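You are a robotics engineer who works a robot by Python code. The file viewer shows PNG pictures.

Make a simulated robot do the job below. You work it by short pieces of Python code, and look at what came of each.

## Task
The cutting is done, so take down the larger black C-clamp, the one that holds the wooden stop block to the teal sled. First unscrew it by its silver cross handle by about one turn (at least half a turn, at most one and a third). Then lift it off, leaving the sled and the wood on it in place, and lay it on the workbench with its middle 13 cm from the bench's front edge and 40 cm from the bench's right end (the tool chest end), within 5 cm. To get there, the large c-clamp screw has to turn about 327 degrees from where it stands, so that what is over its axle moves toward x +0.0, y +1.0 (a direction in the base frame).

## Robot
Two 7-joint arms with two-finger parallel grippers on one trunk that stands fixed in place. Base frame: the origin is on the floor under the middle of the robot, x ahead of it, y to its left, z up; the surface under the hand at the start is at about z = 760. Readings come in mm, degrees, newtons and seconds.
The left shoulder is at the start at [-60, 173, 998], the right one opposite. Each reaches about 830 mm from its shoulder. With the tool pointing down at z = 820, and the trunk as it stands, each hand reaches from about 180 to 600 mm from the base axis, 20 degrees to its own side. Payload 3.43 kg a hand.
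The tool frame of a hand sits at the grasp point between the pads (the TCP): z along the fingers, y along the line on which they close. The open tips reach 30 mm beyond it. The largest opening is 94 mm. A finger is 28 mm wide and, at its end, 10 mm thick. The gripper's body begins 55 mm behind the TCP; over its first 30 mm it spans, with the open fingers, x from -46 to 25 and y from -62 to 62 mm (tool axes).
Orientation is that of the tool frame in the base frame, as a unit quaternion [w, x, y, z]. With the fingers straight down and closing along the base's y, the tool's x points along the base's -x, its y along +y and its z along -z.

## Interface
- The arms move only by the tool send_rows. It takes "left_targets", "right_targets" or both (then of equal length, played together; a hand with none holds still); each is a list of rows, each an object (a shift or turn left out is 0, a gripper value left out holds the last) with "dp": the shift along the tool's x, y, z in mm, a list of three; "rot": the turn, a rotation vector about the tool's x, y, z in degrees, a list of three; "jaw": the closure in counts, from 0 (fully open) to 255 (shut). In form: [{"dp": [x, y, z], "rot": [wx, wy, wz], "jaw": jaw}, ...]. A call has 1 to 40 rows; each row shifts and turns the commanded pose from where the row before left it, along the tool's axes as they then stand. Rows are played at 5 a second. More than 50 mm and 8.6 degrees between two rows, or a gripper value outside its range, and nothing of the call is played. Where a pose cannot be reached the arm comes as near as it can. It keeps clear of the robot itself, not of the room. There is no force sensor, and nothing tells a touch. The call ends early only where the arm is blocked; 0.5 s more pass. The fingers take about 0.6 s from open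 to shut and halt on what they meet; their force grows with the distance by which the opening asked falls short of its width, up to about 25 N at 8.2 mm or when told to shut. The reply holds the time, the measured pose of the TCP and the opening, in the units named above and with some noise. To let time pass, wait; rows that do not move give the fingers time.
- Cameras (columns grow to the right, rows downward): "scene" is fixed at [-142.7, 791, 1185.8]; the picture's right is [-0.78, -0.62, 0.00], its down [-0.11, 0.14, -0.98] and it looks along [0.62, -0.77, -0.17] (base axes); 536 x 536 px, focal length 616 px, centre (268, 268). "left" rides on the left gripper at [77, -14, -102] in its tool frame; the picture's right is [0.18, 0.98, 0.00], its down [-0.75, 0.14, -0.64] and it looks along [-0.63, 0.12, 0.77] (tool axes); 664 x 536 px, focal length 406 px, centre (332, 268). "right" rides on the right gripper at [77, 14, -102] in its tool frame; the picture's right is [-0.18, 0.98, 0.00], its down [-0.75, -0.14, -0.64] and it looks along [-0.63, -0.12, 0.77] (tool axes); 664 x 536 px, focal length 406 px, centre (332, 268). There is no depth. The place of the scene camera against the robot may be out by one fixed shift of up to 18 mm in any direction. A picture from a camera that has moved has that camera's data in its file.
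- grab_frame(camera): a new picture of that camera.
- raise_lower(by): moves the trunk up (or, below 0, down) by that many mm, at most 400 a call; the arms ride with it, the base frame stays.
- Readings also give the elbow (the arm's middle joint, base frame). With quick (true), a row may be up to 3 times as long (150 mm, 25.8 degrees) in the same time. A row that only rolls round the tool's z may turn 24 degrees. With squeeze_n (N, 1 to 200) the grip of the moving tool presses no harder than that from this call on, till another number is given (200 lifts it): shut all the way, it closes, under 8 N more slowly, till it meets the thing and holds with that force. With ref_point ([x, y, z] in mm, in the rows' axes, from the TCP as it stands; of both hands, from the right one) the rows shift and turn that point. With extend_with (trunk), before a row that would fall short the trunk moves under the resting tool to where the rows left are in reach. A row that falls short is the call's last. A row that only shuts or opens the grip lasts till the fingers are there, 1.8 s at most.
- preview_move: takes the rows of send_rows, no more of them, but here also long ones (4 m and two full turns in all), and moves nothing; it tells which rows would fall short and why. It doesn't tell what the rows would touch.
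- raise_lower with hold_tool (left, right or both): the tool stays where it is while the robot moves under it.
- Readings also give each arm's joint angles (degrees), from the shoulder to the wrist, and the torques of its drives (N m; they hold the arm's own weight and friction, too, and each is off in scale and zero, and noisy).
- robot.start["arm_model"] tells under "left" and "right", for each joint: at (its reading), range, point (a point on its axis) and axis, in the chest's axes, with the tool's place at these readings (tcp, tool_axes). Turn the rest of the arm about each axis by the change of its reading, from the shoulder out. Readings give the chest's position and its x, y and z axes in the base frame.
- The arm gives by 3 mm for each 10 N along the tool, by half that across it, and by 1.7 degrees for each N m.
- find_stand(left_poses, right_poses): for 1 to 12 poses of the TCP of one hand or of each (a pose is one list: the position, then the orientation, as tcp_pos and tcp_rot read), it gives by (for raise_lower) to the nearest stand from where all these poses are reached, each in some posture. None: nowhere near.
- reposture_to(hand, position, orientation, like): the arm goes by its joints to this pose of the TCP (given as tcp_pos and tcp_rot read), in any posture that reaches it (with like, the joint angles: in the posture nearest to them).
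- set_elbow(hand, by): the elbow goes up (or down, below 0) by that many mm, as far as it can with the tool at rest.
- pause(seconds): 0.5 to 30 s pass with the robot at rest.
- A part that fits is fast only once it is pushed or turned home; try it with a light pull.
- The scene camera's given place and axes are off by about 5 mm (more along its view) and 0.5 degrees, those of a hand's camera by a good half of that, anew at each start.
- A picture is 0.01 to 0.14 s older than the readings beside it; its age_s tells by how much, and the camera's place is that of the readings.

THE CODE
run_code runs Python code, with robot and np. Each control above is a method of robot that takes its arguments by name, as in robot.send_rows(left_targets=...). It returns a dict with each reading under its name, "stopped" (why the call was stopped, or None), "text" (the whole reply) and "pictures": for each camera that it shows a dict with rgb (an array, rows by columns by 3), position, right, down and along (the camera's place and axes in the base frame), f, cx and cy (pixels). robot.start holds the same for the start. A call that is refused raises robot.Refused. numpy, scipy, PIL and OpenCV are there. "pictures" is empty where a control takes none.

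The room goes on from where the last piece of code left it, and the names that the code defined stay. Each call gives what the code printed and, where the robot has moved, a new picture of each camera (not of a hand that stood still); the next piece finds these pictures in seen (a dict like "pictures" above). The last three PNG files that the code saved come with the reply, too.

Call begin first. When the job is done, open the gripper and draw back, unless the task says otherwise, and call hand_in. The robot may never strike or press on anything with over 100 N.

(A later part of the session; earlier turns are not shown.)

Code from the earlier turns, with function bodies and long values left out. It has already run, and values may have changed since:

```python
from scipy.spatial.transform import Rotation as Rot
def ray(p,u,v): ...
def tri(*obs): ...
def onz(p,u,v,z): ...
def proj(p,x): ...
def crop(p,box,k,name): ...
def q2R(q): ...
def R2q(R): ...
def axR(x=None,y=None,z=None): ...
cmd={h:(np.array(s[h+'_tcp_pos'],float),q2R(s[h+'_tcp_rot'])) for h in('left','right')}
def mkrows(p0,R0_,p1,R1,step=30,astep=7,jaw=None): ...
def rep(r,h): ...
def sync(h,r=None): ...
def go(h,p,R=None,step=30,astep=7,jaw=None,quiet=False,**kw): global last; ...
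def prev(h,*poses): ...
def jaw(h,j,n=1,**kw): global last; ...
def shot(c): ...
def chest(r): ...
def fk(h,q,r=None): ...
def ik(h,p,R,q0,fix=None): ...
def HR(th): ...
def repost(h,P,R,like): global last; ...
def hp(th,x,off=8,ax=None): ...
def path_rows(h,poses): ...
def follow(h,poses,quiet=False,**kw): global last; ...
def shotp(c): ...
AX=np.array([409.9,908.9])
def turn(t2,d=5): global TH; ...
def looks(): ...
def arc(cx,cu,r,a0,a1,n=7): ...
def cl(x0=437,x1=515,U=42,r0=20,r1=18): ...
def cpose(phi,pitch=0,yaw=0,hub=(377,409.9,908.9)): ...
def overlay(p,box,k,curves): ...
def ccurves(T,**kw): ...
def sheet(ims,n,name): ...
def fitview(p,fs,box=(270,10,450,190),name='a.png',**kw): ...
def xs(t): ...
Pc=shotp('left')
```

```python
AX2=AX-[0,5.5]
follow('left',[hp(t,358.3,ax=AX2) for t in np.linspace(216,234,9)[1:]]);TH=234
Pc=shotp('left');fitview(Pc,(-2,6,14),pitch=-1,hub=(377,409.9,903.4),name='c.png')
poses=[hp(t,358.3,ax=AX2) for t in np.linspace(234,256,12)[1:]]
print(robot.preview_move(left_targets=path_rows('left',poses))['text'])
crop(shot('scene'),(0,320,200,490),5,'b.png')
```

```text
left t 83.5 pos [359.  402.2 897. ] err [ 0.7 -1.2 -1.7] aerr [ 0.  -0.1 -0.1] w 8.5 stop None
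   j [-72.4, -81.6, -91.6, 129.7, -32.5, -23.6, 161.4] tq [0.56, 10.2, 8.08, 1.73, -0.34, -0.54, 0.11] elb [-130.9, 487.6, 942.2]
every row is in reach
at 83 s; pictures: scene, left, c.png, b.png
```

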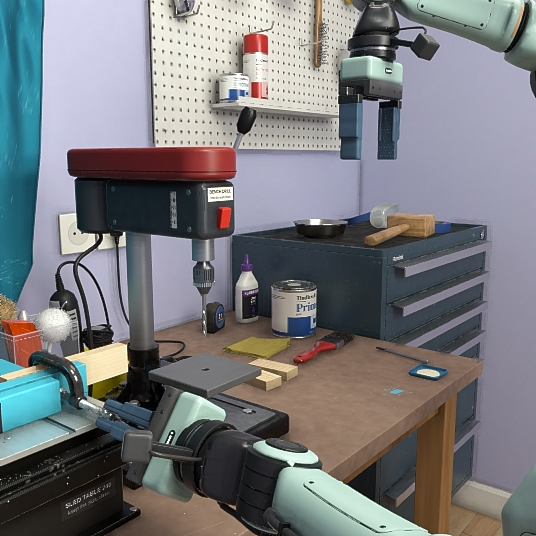

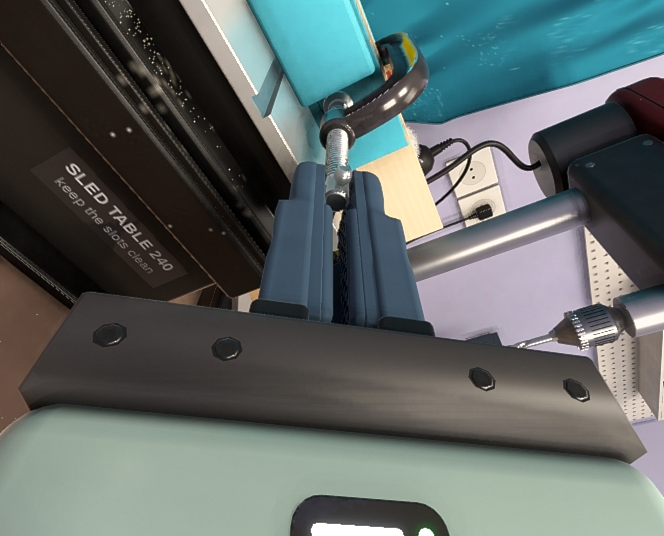

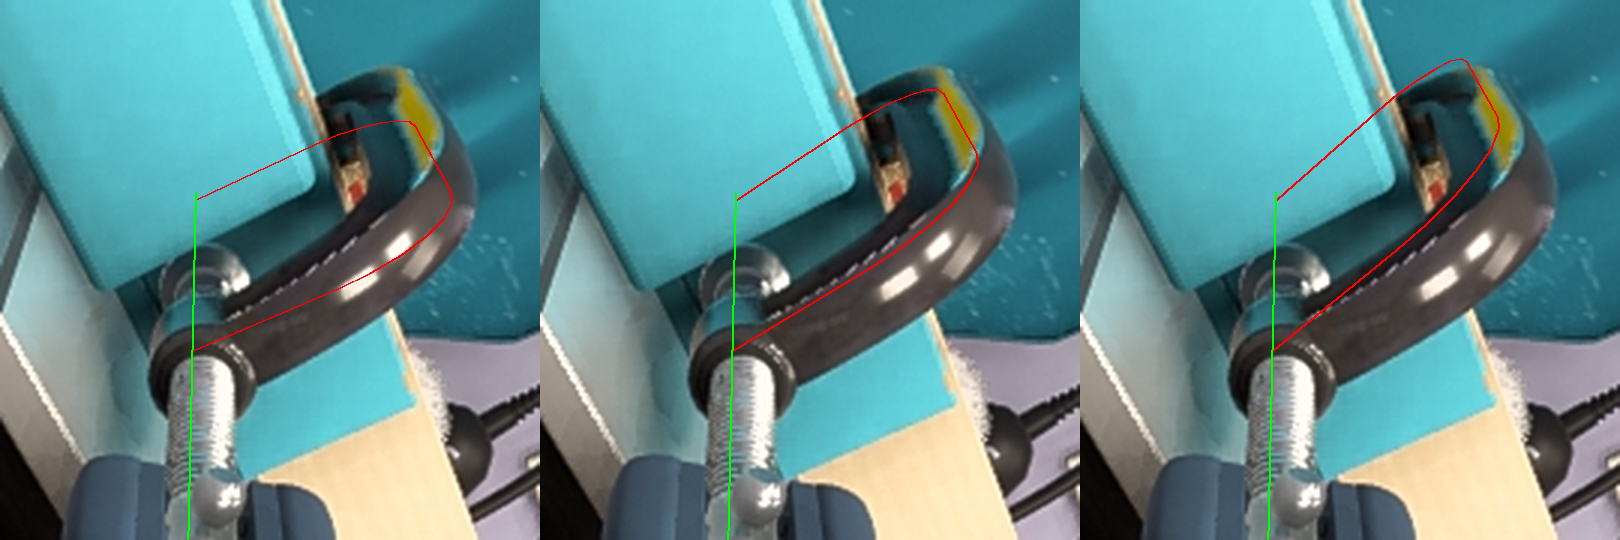

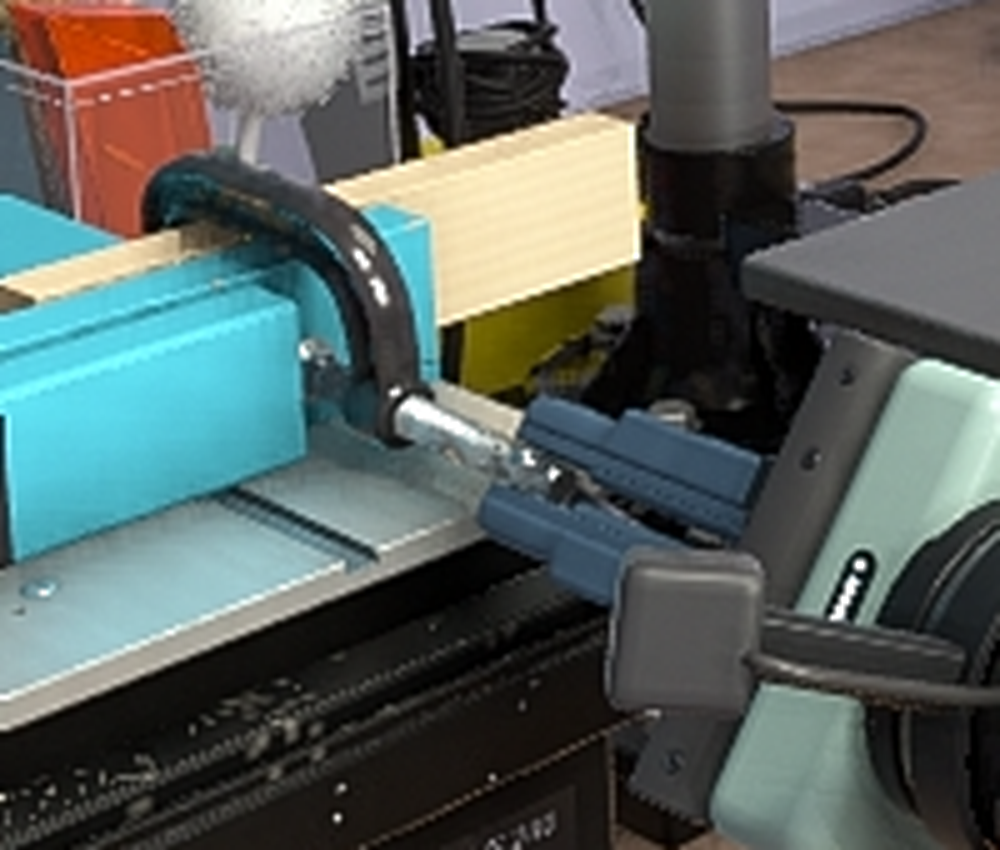

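```python
follow('left',[hp(t,358.2,ax=AX2) for t in np.linspace(234,255,11)[1:]]);TH=255
Pc=shotp('left');fitview(Pc,(0,8,16),pitch=-2,hub=(377,409.9,903.4),name='c.png')
crop(shot('scene'),(0,320,200,490),5,'b.png')
```

```text
left t 86.0 pos [358.8 400.6 901.9] err [ 0.6 -1.6  0.6] aerr [0.2 0.4 0.2] w 8.5 stop None
   j [-72.5, -84.0, -89.2, 130.5, -23.1, -23.0, 172.0] tq [-0.24, 11.22, 8.24, 2.56, -0.49, -0.01, 0.08] elb [-131.5, 481.4, 932.1]
at 86 s; pictures: scene, left, c.png, b.png
```

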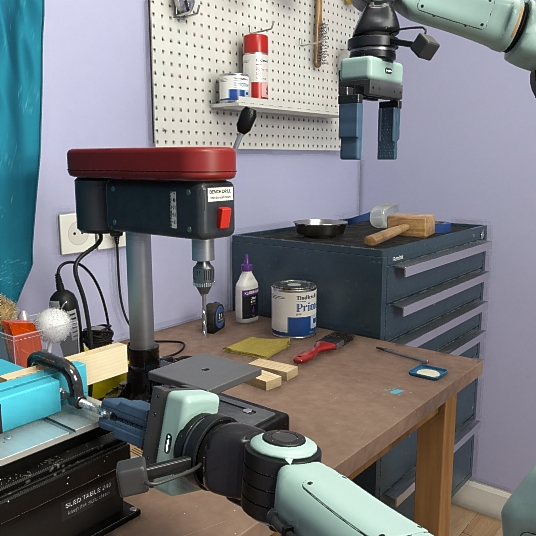

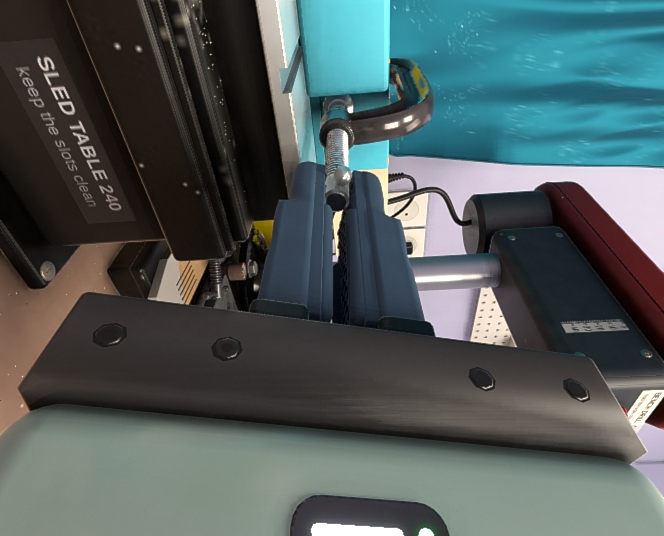

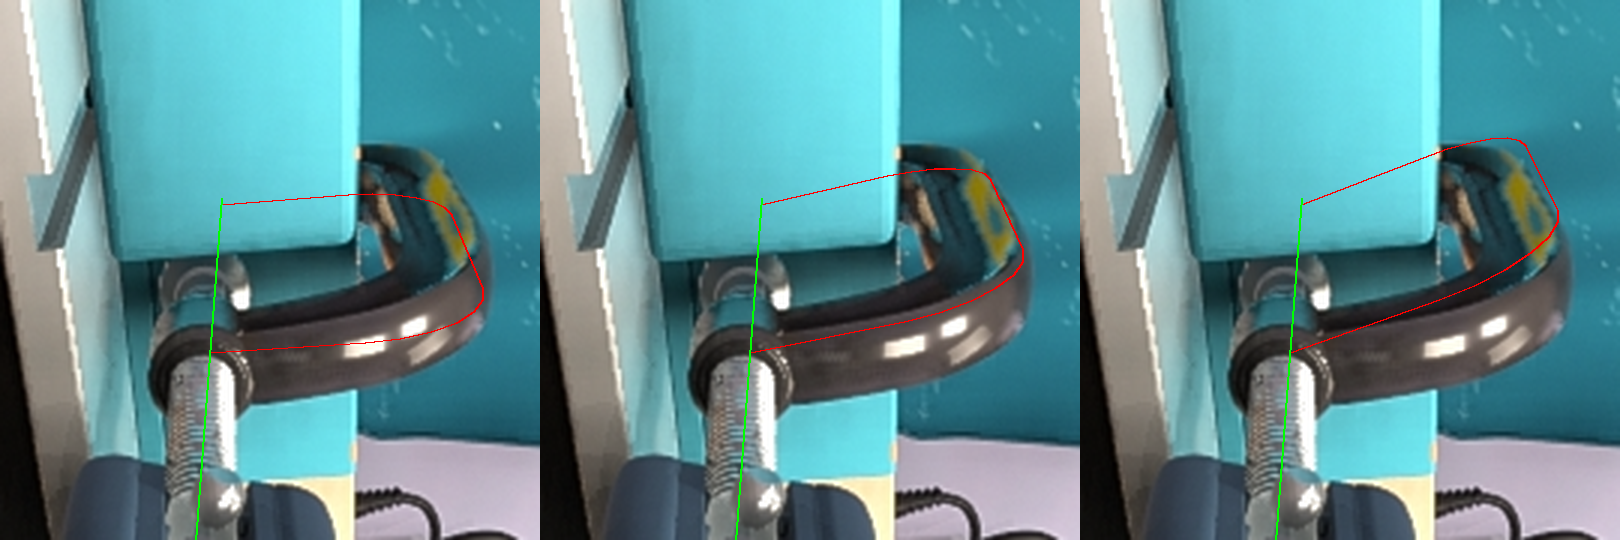

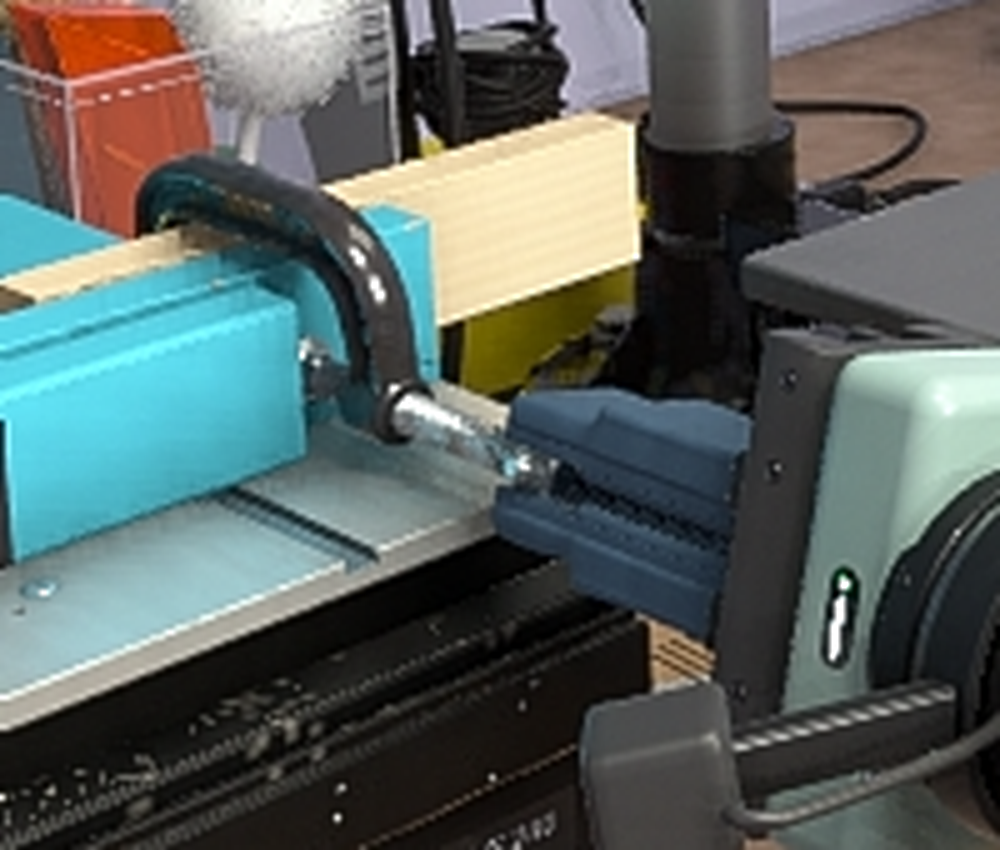

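```python
last=robot.send_rows(left_targets=[{'jaw':j} for j in(235,235,225,225,215,215,205,205,190,190,170,170)]);rep(last,'left')
Pe,Se=looks()
```

```text
left t 89.1 pos [358.9 400.5 901.9] err [ 0.7 -1.7  0.6] aerr [0.2 0.4 0.2] w 31.1 stop None
   j [-72.5, -84.1, -89.2, 130.5, -23.1, -22.9, 172.0] tq [0.32, 10.7, 7.86, 2.56, -0.56, -0.11, 0.02] elb [-131.5, 481.4, 932.1]
at 89 s; pictures: scene, left, a.png, b.png
```

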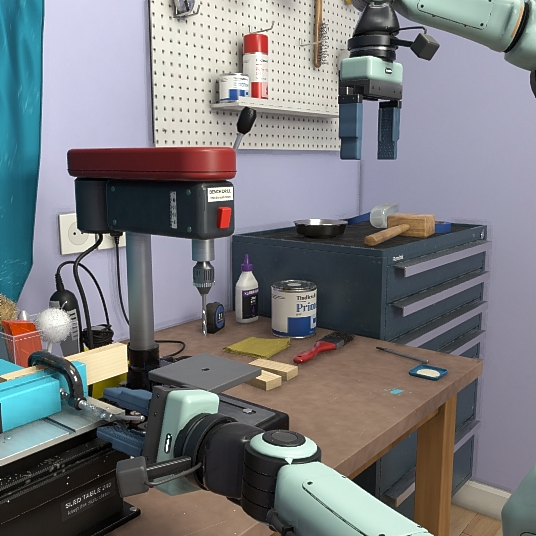

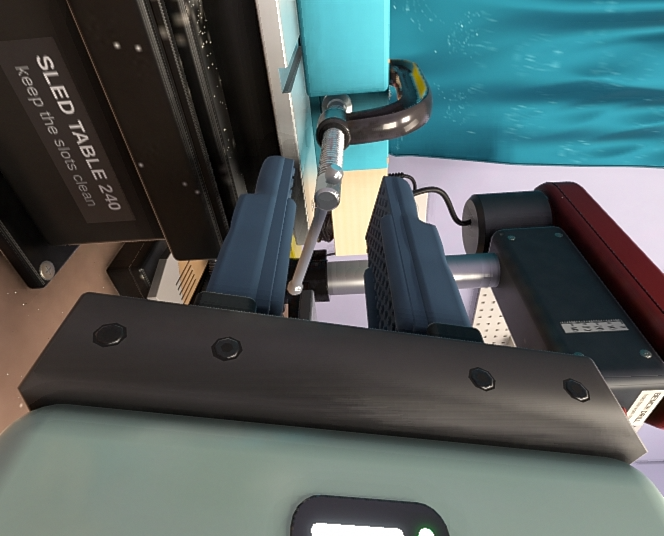

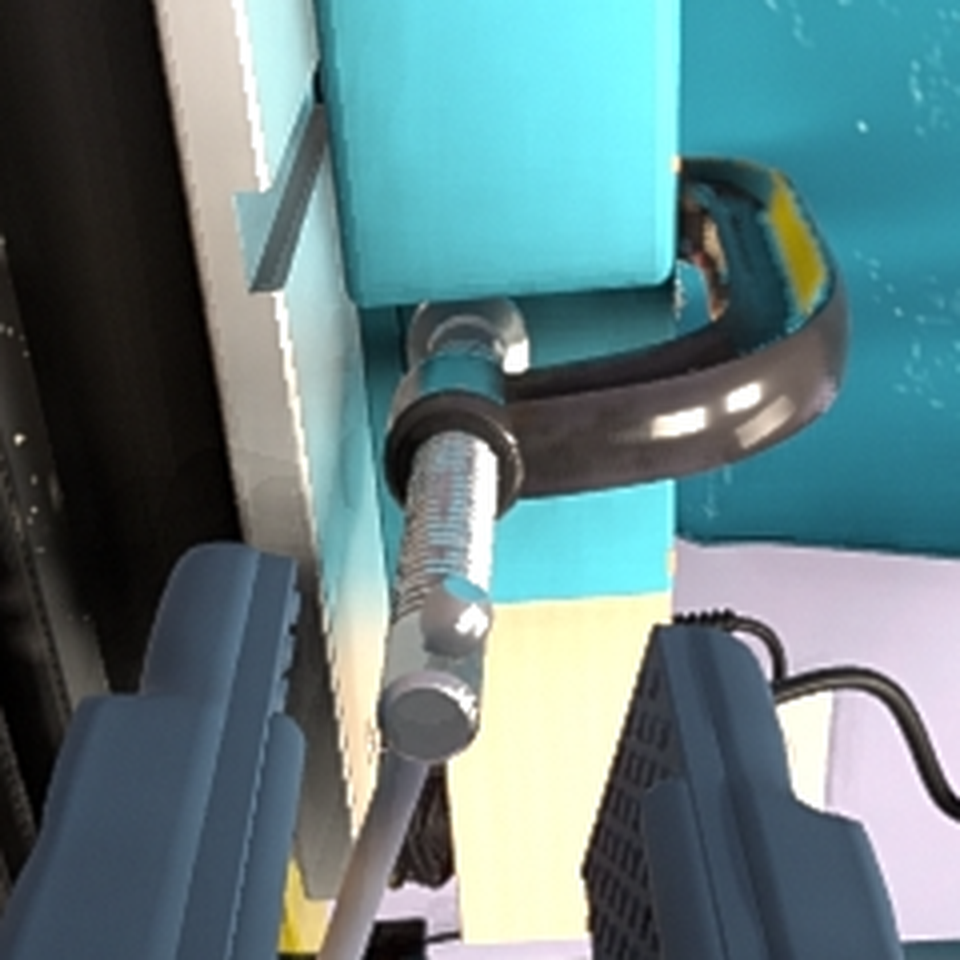

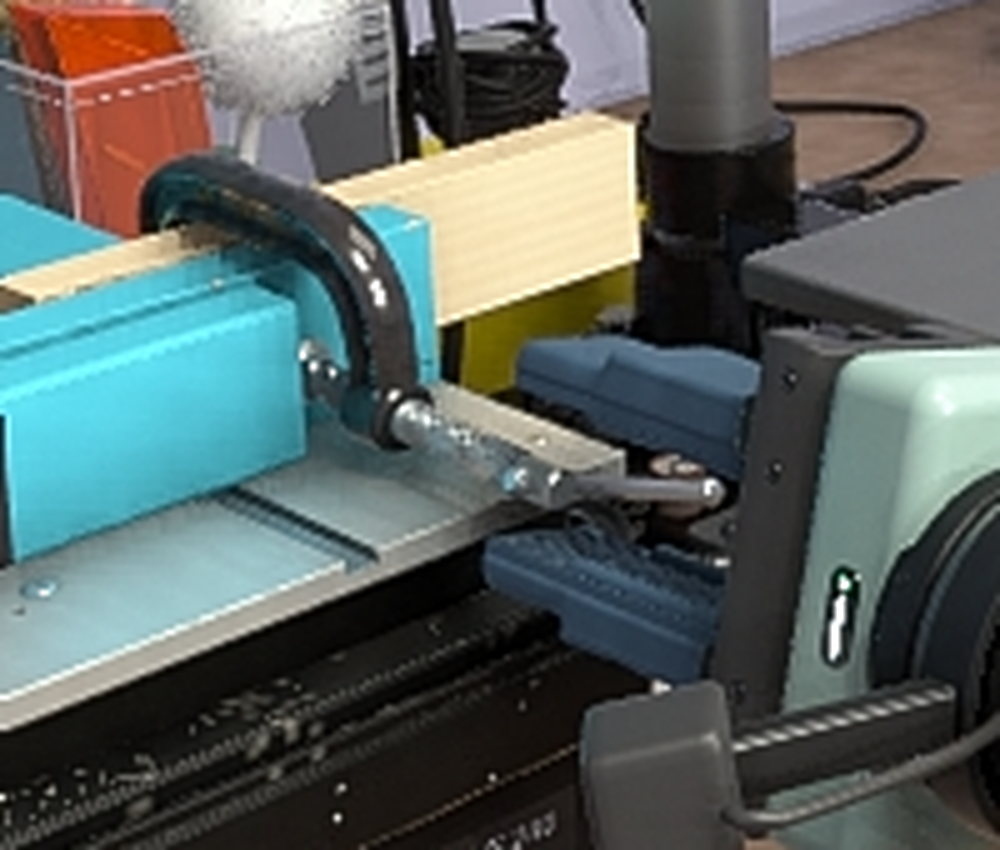

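```python
p,R=cmd['left'];go('left',p+[-43,0,0],R,step=8)
Q1=shotp('left')
follow('left',[hp(t,315,ax=AX) for t in np.linspace(255,180,11)[1:]]);Q2=shotp('left')
follow('left',[hp(t,315,ax=AX) for t in np.linspace(180,110,10)[1:]]);Q3=shotp('left')
sheet([overlay(q,(250,0,430,200),3,[]) for q in(Q1,Q2,Q3)],3,'a.png')
```

```text
left t 89.7 pos [351.6 400.3 902.9] err [36.4 -1.9  1.6] aerr [0.2 0.4 0.2] w 31.1 stop None
   j [-71.1, -84.2, -89.0, 131.6, -23.1, -22.6, 171.9] tq [0.7, 10.07, 8.03, 2.84, -0.59, 0.0, 0.01] elb [-138.8, 482.4, 931.3]
left t 92.2 pos [352.  406.6 903.2] err [37.  -3.3  2.3] aerr [0.2 0.6 0.2] w 31.0 stop None
   j [-72.2, -64.3, -99.9, 130.6, -48.3, -34.2, 134.5] tq [0.85, 10.45, 7.5, 0.47, -0.48, -0.71, 0.07] elb [-111.1, 493.6, 1028.4]
left t 94.6 pos [352.2 415.8 907.6] err [37.2 -1.6  1.4] aerr [0.1 1.2 0. ] w 31.4 stop None
   j [-78.3, -44.8, -114.1, 129.5, -56.0, -49.4, 86.4] tq [-0.07, 11.46, 6.3, -1.21, -0.34, -1.65, -0.01] elb [-59.6, 473.1, 1123.0]
at 95 s; pictures: scene, left, a.png
```

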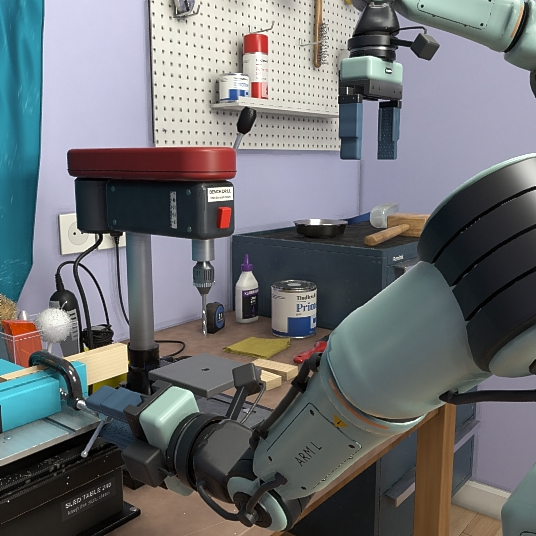

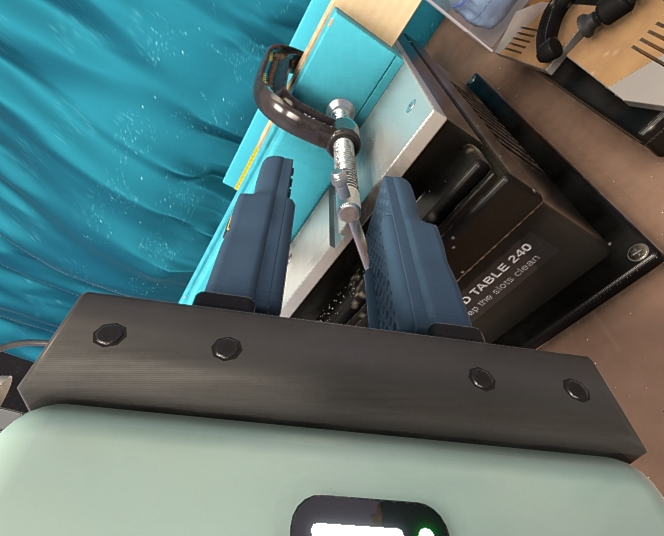

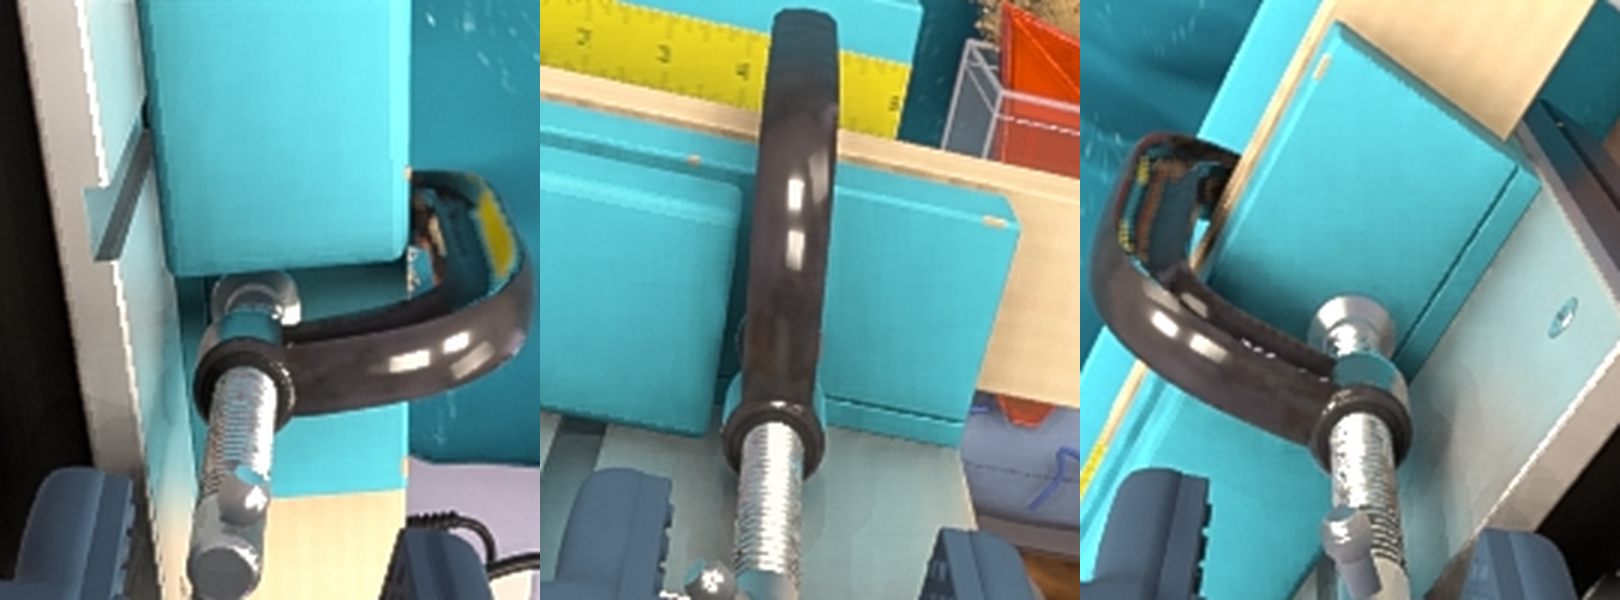

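```python
def check(h,tol=5):
    p=np.array(last[h+'_tcp_pos']);R=q2R(last[h+'_tcp_rot'])
    if np.linalg.norm(p-cmd[h][0])>tol or np.degrees((R*cmd[h][1].inv()).magnitude())>2.5:
        print(last['text']);sync(h);raise RuntimeError('off track')
_go=go;_follow=follow
def go(h,*a,**k):
    r=_go(h,*a,**k);check(h);return r
def follow(h,*a,**k):
    r=_follow(h,*a,**k);check(h);return r
print(last['text'])
sync('left')
p,R=cmd['left']
c=np.array([p[0],409.5,901])
Rr=Rot.from_rotvec([-14,0,0],degrees=True)
go('left',c+Rr.apply(p-c),Rr*R,astep=3)
p,R=cmd['left']
go('left',p+[-30,0,0],R,step=8)
Q4=shotp('left');crop(Q4,(220,20,460,300),4,'a.png');crop(shot('scene'),(0,320,200,490),5,'b.png')
```

```text
time_s: 94.6
left_tcp_pos: [352.2, 415.8, 907.6]
left_tcp_rot: [-0.402, 0.585, -0.41, 0.573]
left_grip_width: 31.4
left_joint angles: [-78.3, -44.8, -114.1, 129.5, -56.0, -49.4, 86.4]
left_joint torques: [-0.07, 11.46, 6.3, -1.21, -0.34, -1.65, -0.01]
left_elbow: [-59.6, 473.1, 1123.0]
right_tcp_pos: [298.0, 2.4, 1203.8]
right_tcp_rot: [0.0, -0.001, 1.0, 0.001]
right_grip_width: 94.1
right_joint angles: [-55.3, 21.0, -11.9, 60.4, -16.7, 106.1, 38.8]
right_joint torques: [-4.47, -8.96, 2.23, -5.06, 0.04, -0.15, -0.03]
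right_elbow: [75.1, -162.0, 1292.6]
left joints allow a turn about the tool's z of: [270.0, -140.0]
trunk travel left (down, up): [-275.0, 60.0]
chest position: [-88.3, 0.4, 1002.0]
chest axes: [[0.9891, 0.0, -0.1473], [0.0, 1.0, 0.0002], [0.1473, -0.0002, 0.9891]]
left t 96.0 pos [352.1 417.  906.2] err [-0.1 -0.2  0.3] aerr [ 0.3 -0.2  0. ] w 31.2 stop None
   j [-76.6, -47.8, -111.1, 129.0, -56.2, -46.4, 98.2] tq [0.09, 11.41, 6.74, 0.02, -0.35, -0.97, 0.1] elb [-66.2, 478.0, 1109.4]
left t 97.2 pos [323.2 416.7 907.6] err [ 1.  -0.5  1.7] aerr [ 0.3 -0.2  0. ] w 31.2 stop None
   j [-70.4, -47.8, -109.7, 132.7, -60.3, -47.0, 99.7] tq [0.61, 9.86, 6.29, 0.38, -0.5, -1.08, 0.1] elb [-92.2, 473.7, 1114.0]
at 97 s; pictures: scene, left, a.png, b.png
```

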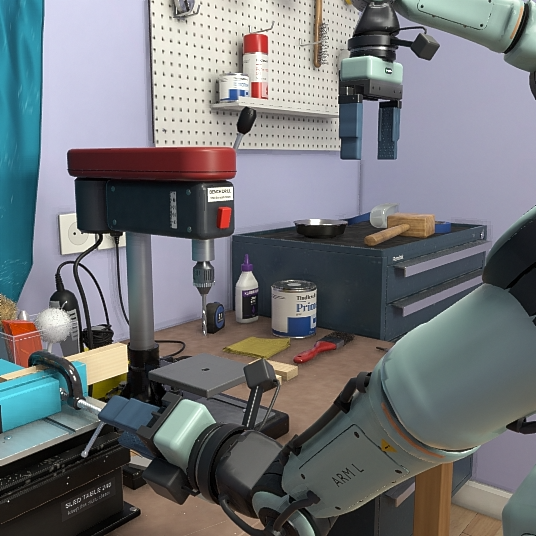

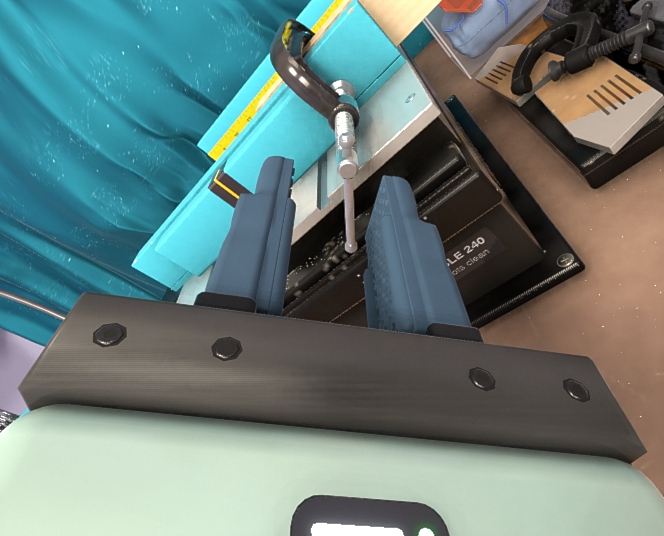

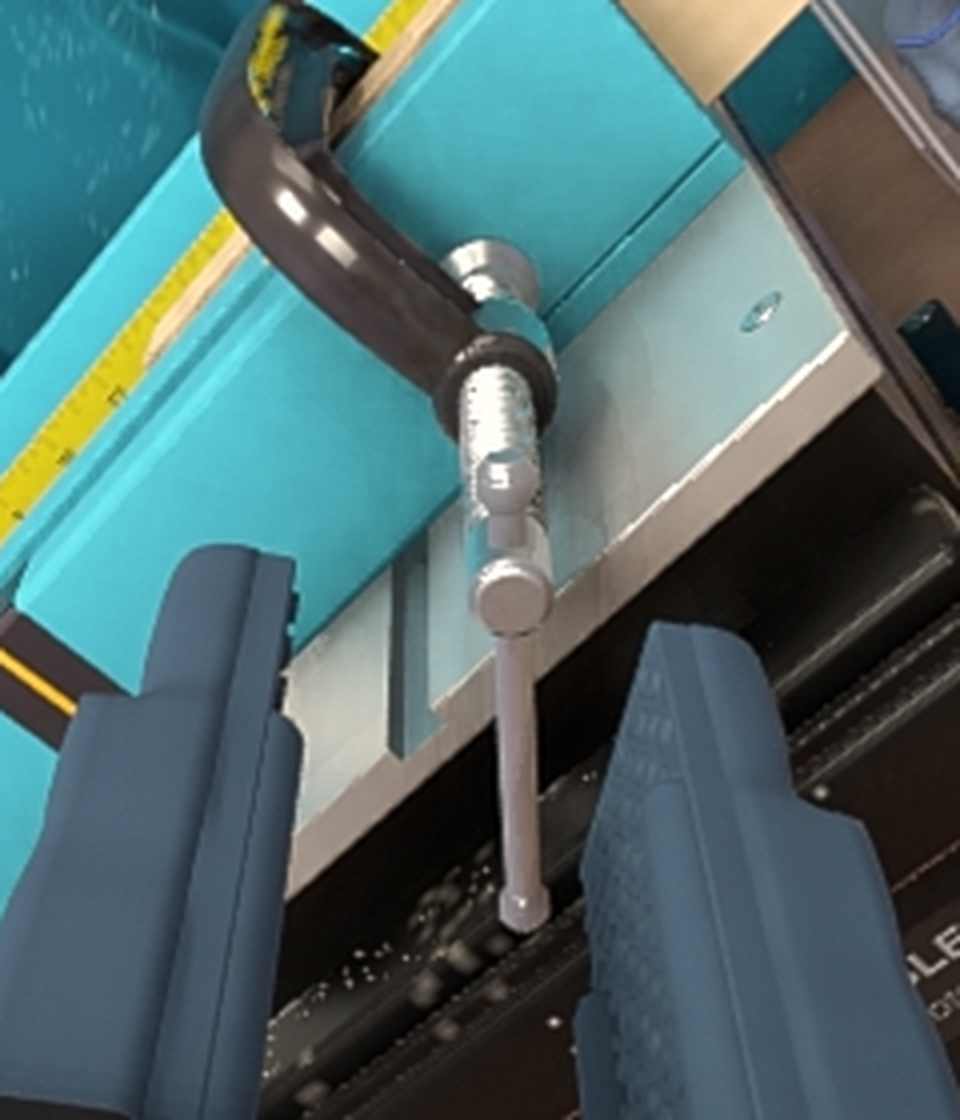

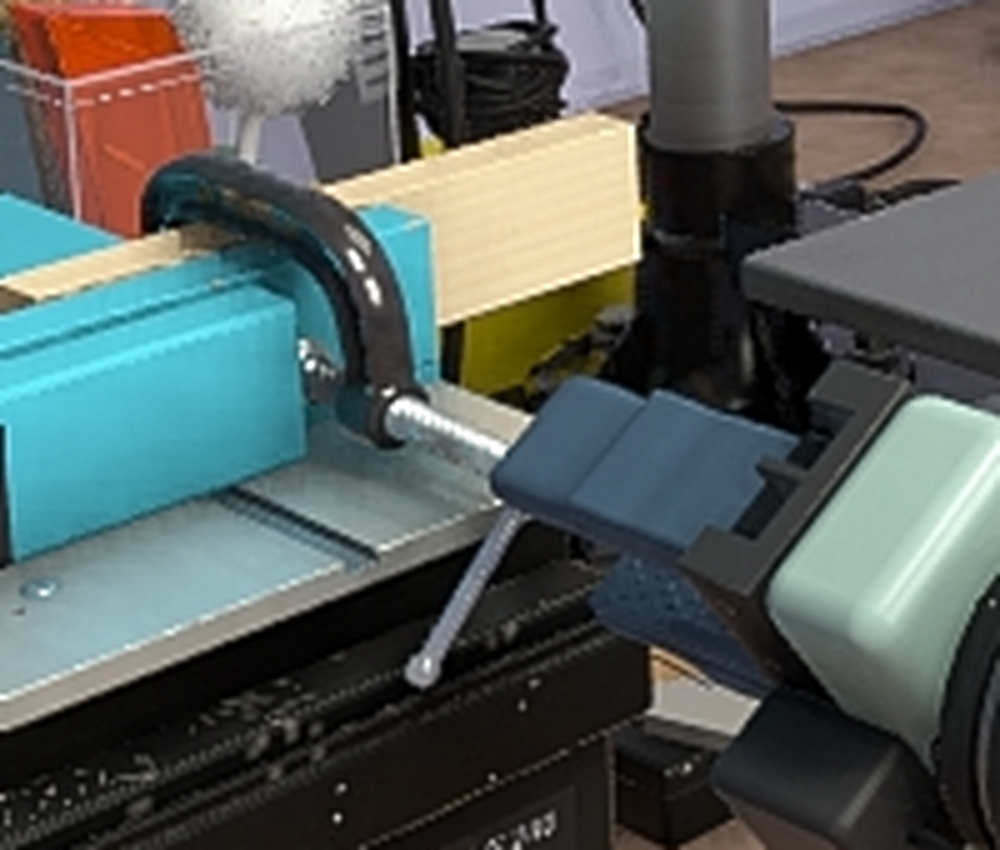

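```python
AX3=np.array([410,900.])
go('left',*hp(124,322,0,AX3))
follow('left',[hp(t,322,0,AX3) for t in np.linspace(124,47,11)[1:]]);robot.pause(seconds=0.5);Q5=shotp('left')
follow('left',[hp(t,322,0,AX3) for t in np.linspace(47,-43,12)[1:]]);robot.pause(seconds=0.5);Q6=shotp('left')
sheet([overlay(q,(200,0,470,270),3,[]) for q in(Q5,Q6)],2,'a.png')
```

```text
left t 98.0 pos [321.6 410.3 900.1] err [-0.4  0.3  0.1] aerr [-0.1 -0.3  0.5] w 31.2 stop None
   j [-72.2, -49.3, -112.2, 133.8, -59.7, -49.8, 96.9] tq [0.07, 10.83, 6.21, 0.67, -0.42, -1.05, 0.09] elb [-91.3, 479.6, 1107.3]
left t 100.5 pos [321.8 410.6 900.3] err [-0.2  0.6  0.3] aerr [ 0.3 -0.3  0.1] w 31.2 stop None
   j [-81.5, -37.5, -125.9, 133.6, -60.2, -62.0, 28.9] tq [-0.35, 11.57, 4.73, -0.48, -0.47, -1.1, 0.04] elb [-39.2, 457.2, 1151.6]
left t 103.8 pos [322.8 409.1 902.2] err [ 0.8 -0.9  2.2] aerr [ 0.3 -0.5 -0. ] w 31.2 stop None
   j [-80.8, -38.3, -124.8, 133.5, -60.3, -61.3, -61.9] tq [-0.61, 10.51, 4.68, -0.44, -0.48, -1.08, 0.04] elb [-43.2, 461.9, 1148.5]
at 104 s; pictures: scene, left, a.png
```

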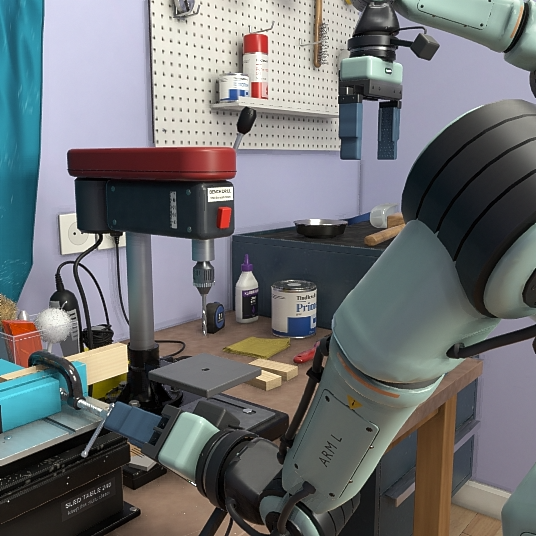

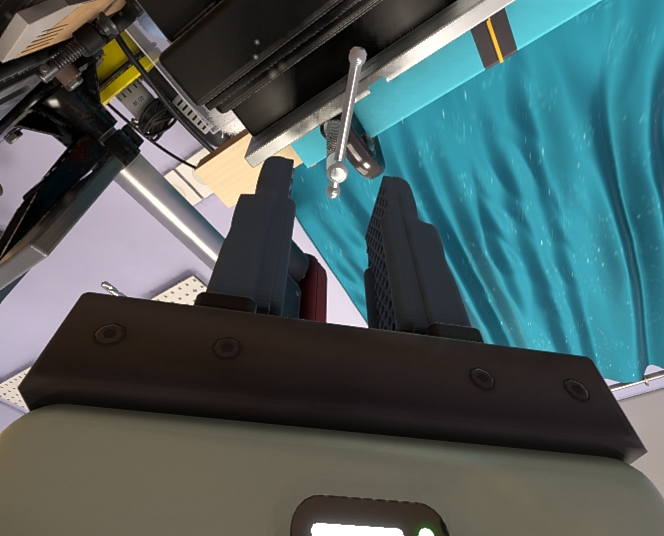

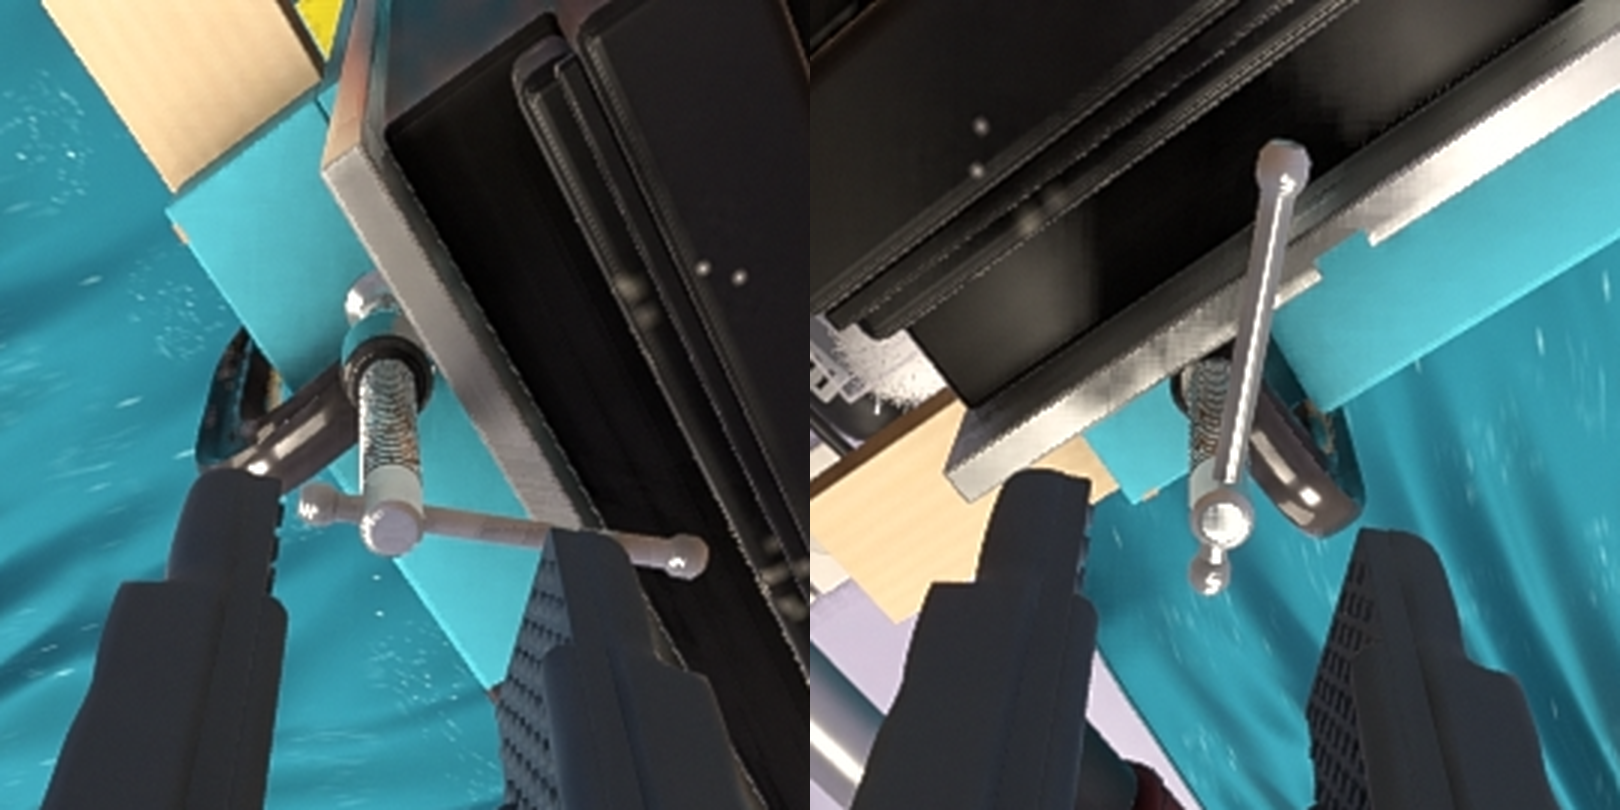

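```python
hub,e=tri((Q4,347.5,169.5),(Q5,331.3,176),(Q6,339,174));print('hub',hub,e)
lg,e=tri((Q4,351,247),(Q5,428.7,185.7),(Q6,357.7,55.3));print('long',lg,e)
sh,e=tri((Q4,346.75,140.5),(Q5,306.3,168.3),(Q6,333.3,191.7));print('short',sh,e)
nut,e=tri((Q4,343.75,118.75),(Q5,329.3,126.7));print('nut',nut,e)
d=lg-sh;print('angle',np.degrees(np.arctan2(d[1],d[2])),np.linalg.norm(d))
ax=nut-hub;print('pitch',np.degrees(np.arctan2(ax[2],ax[0])),'yaw',np.degrees(np.arctan2(ax[1],ax[0])))
print(Q6['position'],cmd['left'][0]+cmd['left'][1].apply([77,-14,-102]))
sheet([overlay(q,(250,0,430,200),3,ccurves(cpose(8,-4.5,0,hub),U=43)) for q in(Q2,Q4,Q5)],3,'a.png')
```

```text
hub [376.8 411.8 904.7] [0.8, 1.1, 0.4]
long [381.8 441.3 871.5] [0.6, 0.8, 0.7]
short [380.4 404.3 912.6] [1.0, 1.3, 0.5]
nut [432.4 411.2 905.3] [1.0, 1.0]
angle 137.95579043480433 55.346482033986746
pitch 0.6559624406743628 yaw -0.5929886175479457
[220.2 452.  835. ] [220.  452.3 834.1]
at 104 s; pictures: a.png
```

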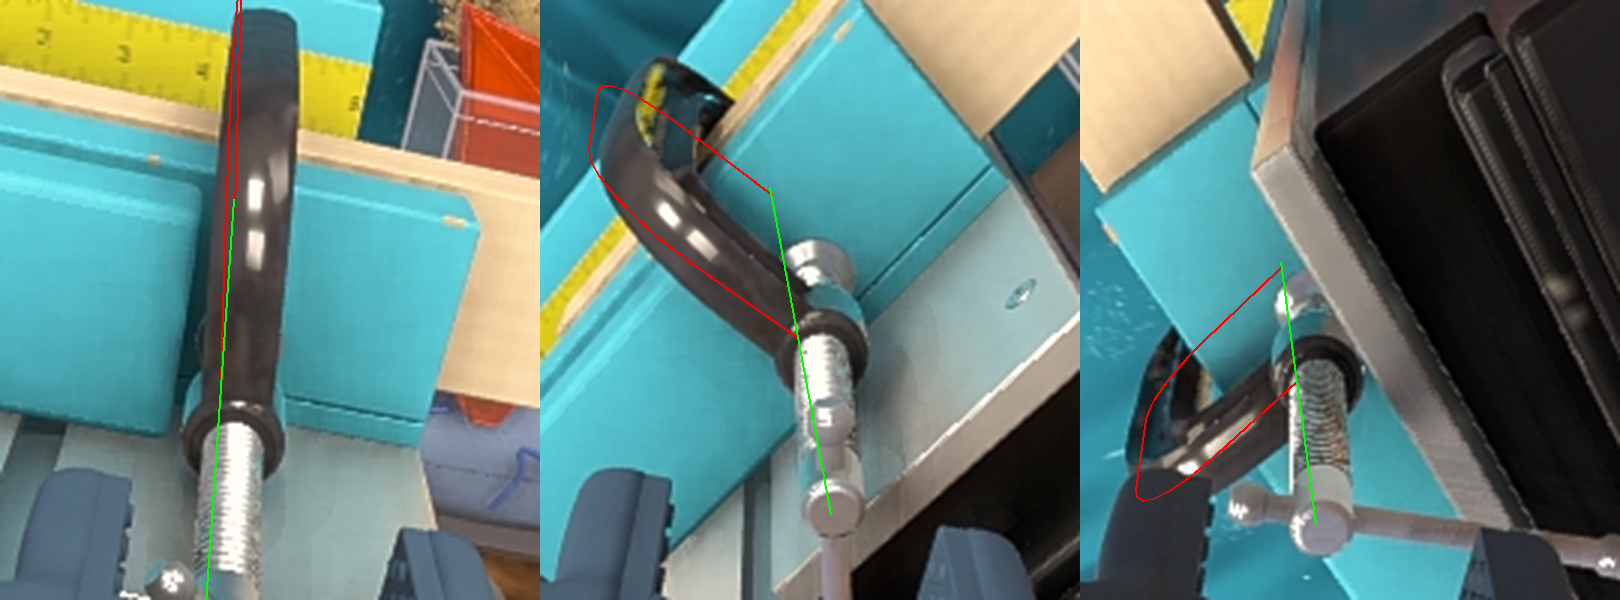

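```python
AX3=np.array([411.8,904.6])
go('left',*hp(-42,340,-7,AX3),step=10)
p=shotp('left');print(proj(p,hub))
go('left',*hp(-42,359,-7,AX3),step=6)
jaw('left',205,2)
_=looks()
```

```text
left t 105.2 pos [341.4 415.5 901.9] err [ 1.4 -1.   2.5] aerr [ 0.1 -0.4  0. ] w 31.2 stop None
   j [-82.9, -39.5, -124.1, 130.2, -59.1, -58.7, -60.1] tq [-0.29, 11.03, 5.56, -0.61, -0.35, -1.03, 0.09] elb [-35.9, 464.7, 1140.6]
[325.7 203.6]
left t 106.4 pos [359.4 416.4 900.8] err [ 0.4 -0.1  1.4] aerr [-0.1 -0.4  0. ] w 31.2 stop None
   j [-85.8, -40.8, -123.7, 127.7, -56.9, -56.8, -61.0] tq [-1.04, 12.04, 5.81, -0.47, -0.33, -1.07, -0.01] elb [-28.8, 464.5, 1133.1]
left t 107.5 pos [359.4 416.4 900.8] err [ 0.4 -0.1  1.4] aerr [-0.1 -0.4  0. ] w 18.2 stop None
   j [-85.8, -40.8, -123.7, 127.7, -56.9, -56.8, -61.1] tq [-0.73, 11.84, 5.53, -0.55, -0.4, -1.1, 0.03] elb [-25.6, 464.9, 1133.9]
at 108 s; pictures: scene, left, a.png, b.png
```

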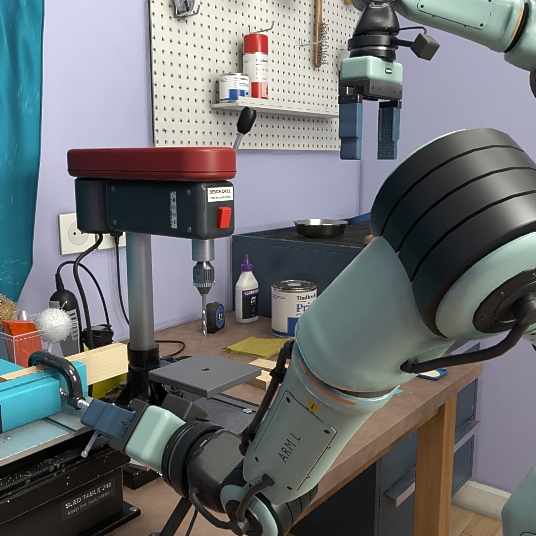

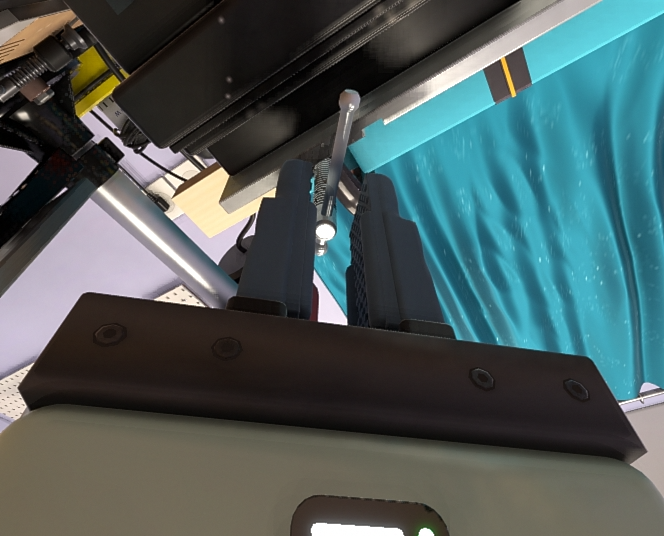

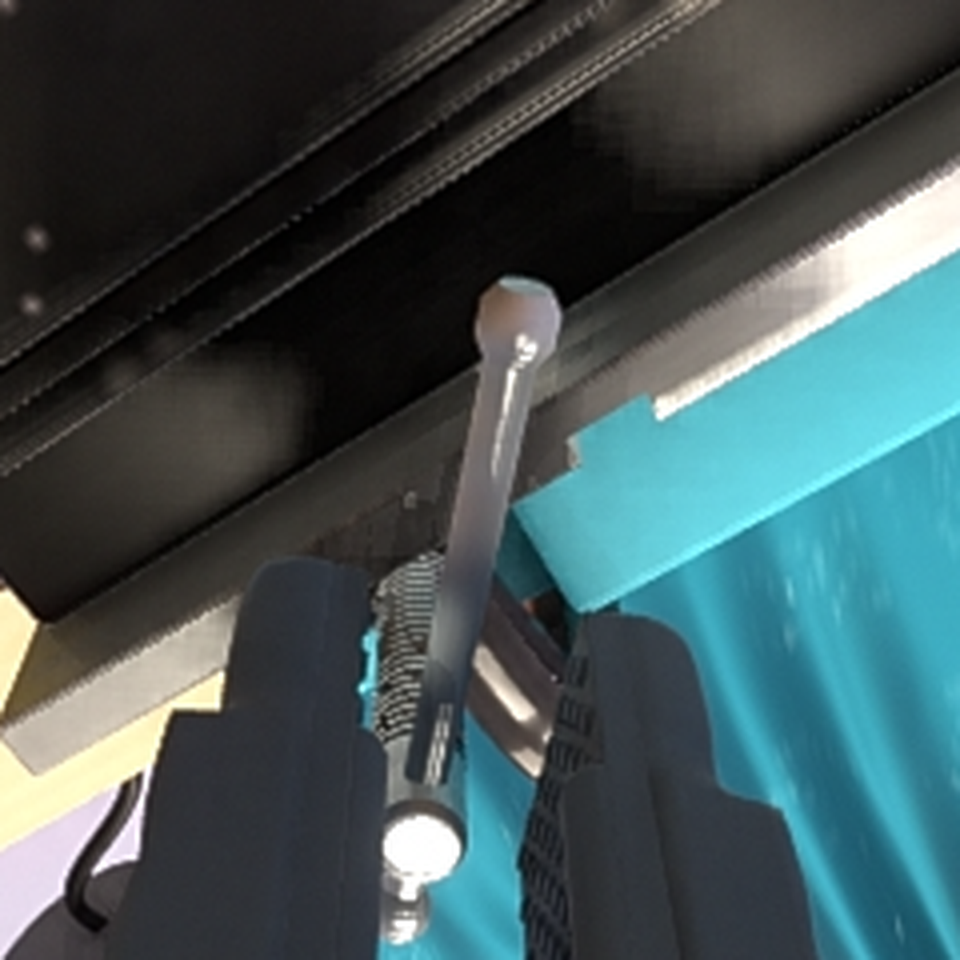

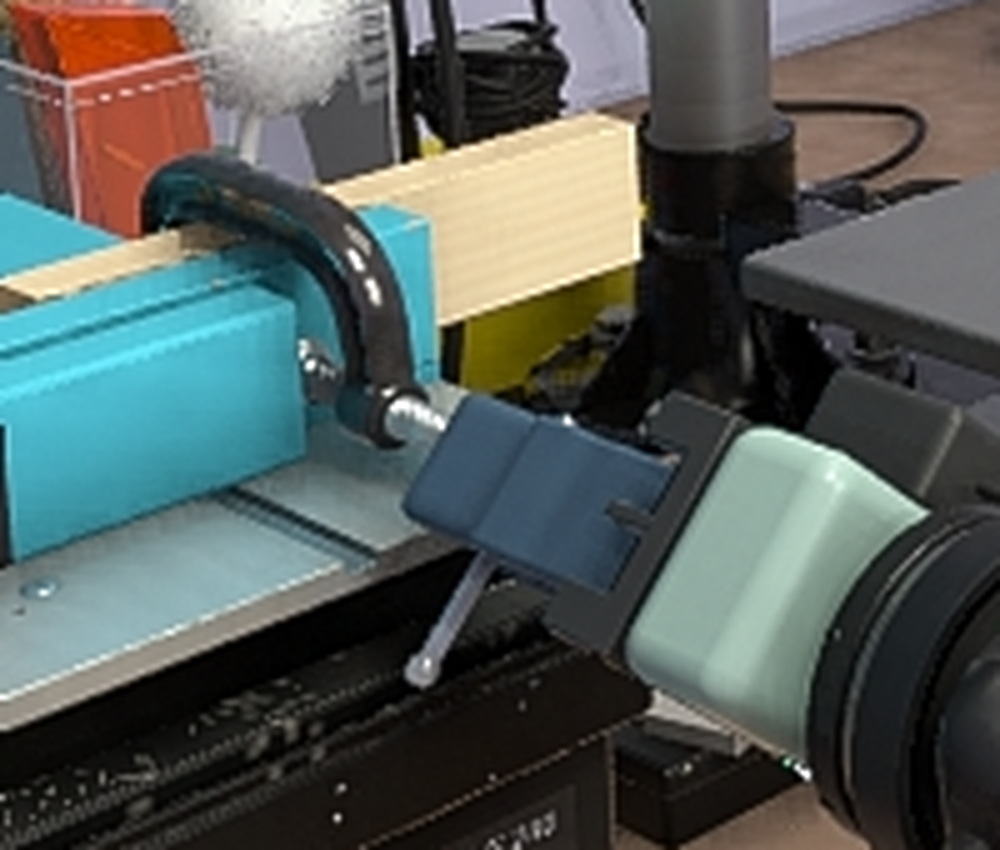

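```python
poses=[hp(t,359-(t+42)/140*0.5,-7,AX3) for t in np.linspace(-42,100,30)[1:]]
print(robot.preview_move(left_targets=path_rows('left',poses))['text'])
jaw('left',255,3)
follow('left',[hp(t,359-(t+42)/140*0.5,-7,AX3) for t in np.linspace(-42,28,19)[1:]])
Pf,Sf=looks()
```

```text
every row is in reach
left t 108.5 pos [358.4 415.9 901.1] err [-0.6 -0.6  1.7] aerr [-0.  -0.1 -0.3] w 8.6 stop None
   j [-85.8, -40.6, -123.7, 127.7, -57.0, -56.7, -60.9] tq [0.02, 12.37, 5.63, -1.67, -0.12, -1.48, 0.07] elb [-23.6, 465.6, 1133.4]
left t 112.6 pos [359.6 408.2 899.7] err [ 0.9 -0.3  1.3] aerr [ 0.2 -0.6 -0. ] w 8.6 stop None
   j [-77.9, -53.7, -109.9, 128.7, -55.1, -45.2, -3.8] tq [0.14, 11.4, 7.3, -0.04, -0.53, -1.12, 0.12] elb [-69.7, 487.3, 1080.0]
at 113 s; pictures: scene, left, a.png, b.png
```

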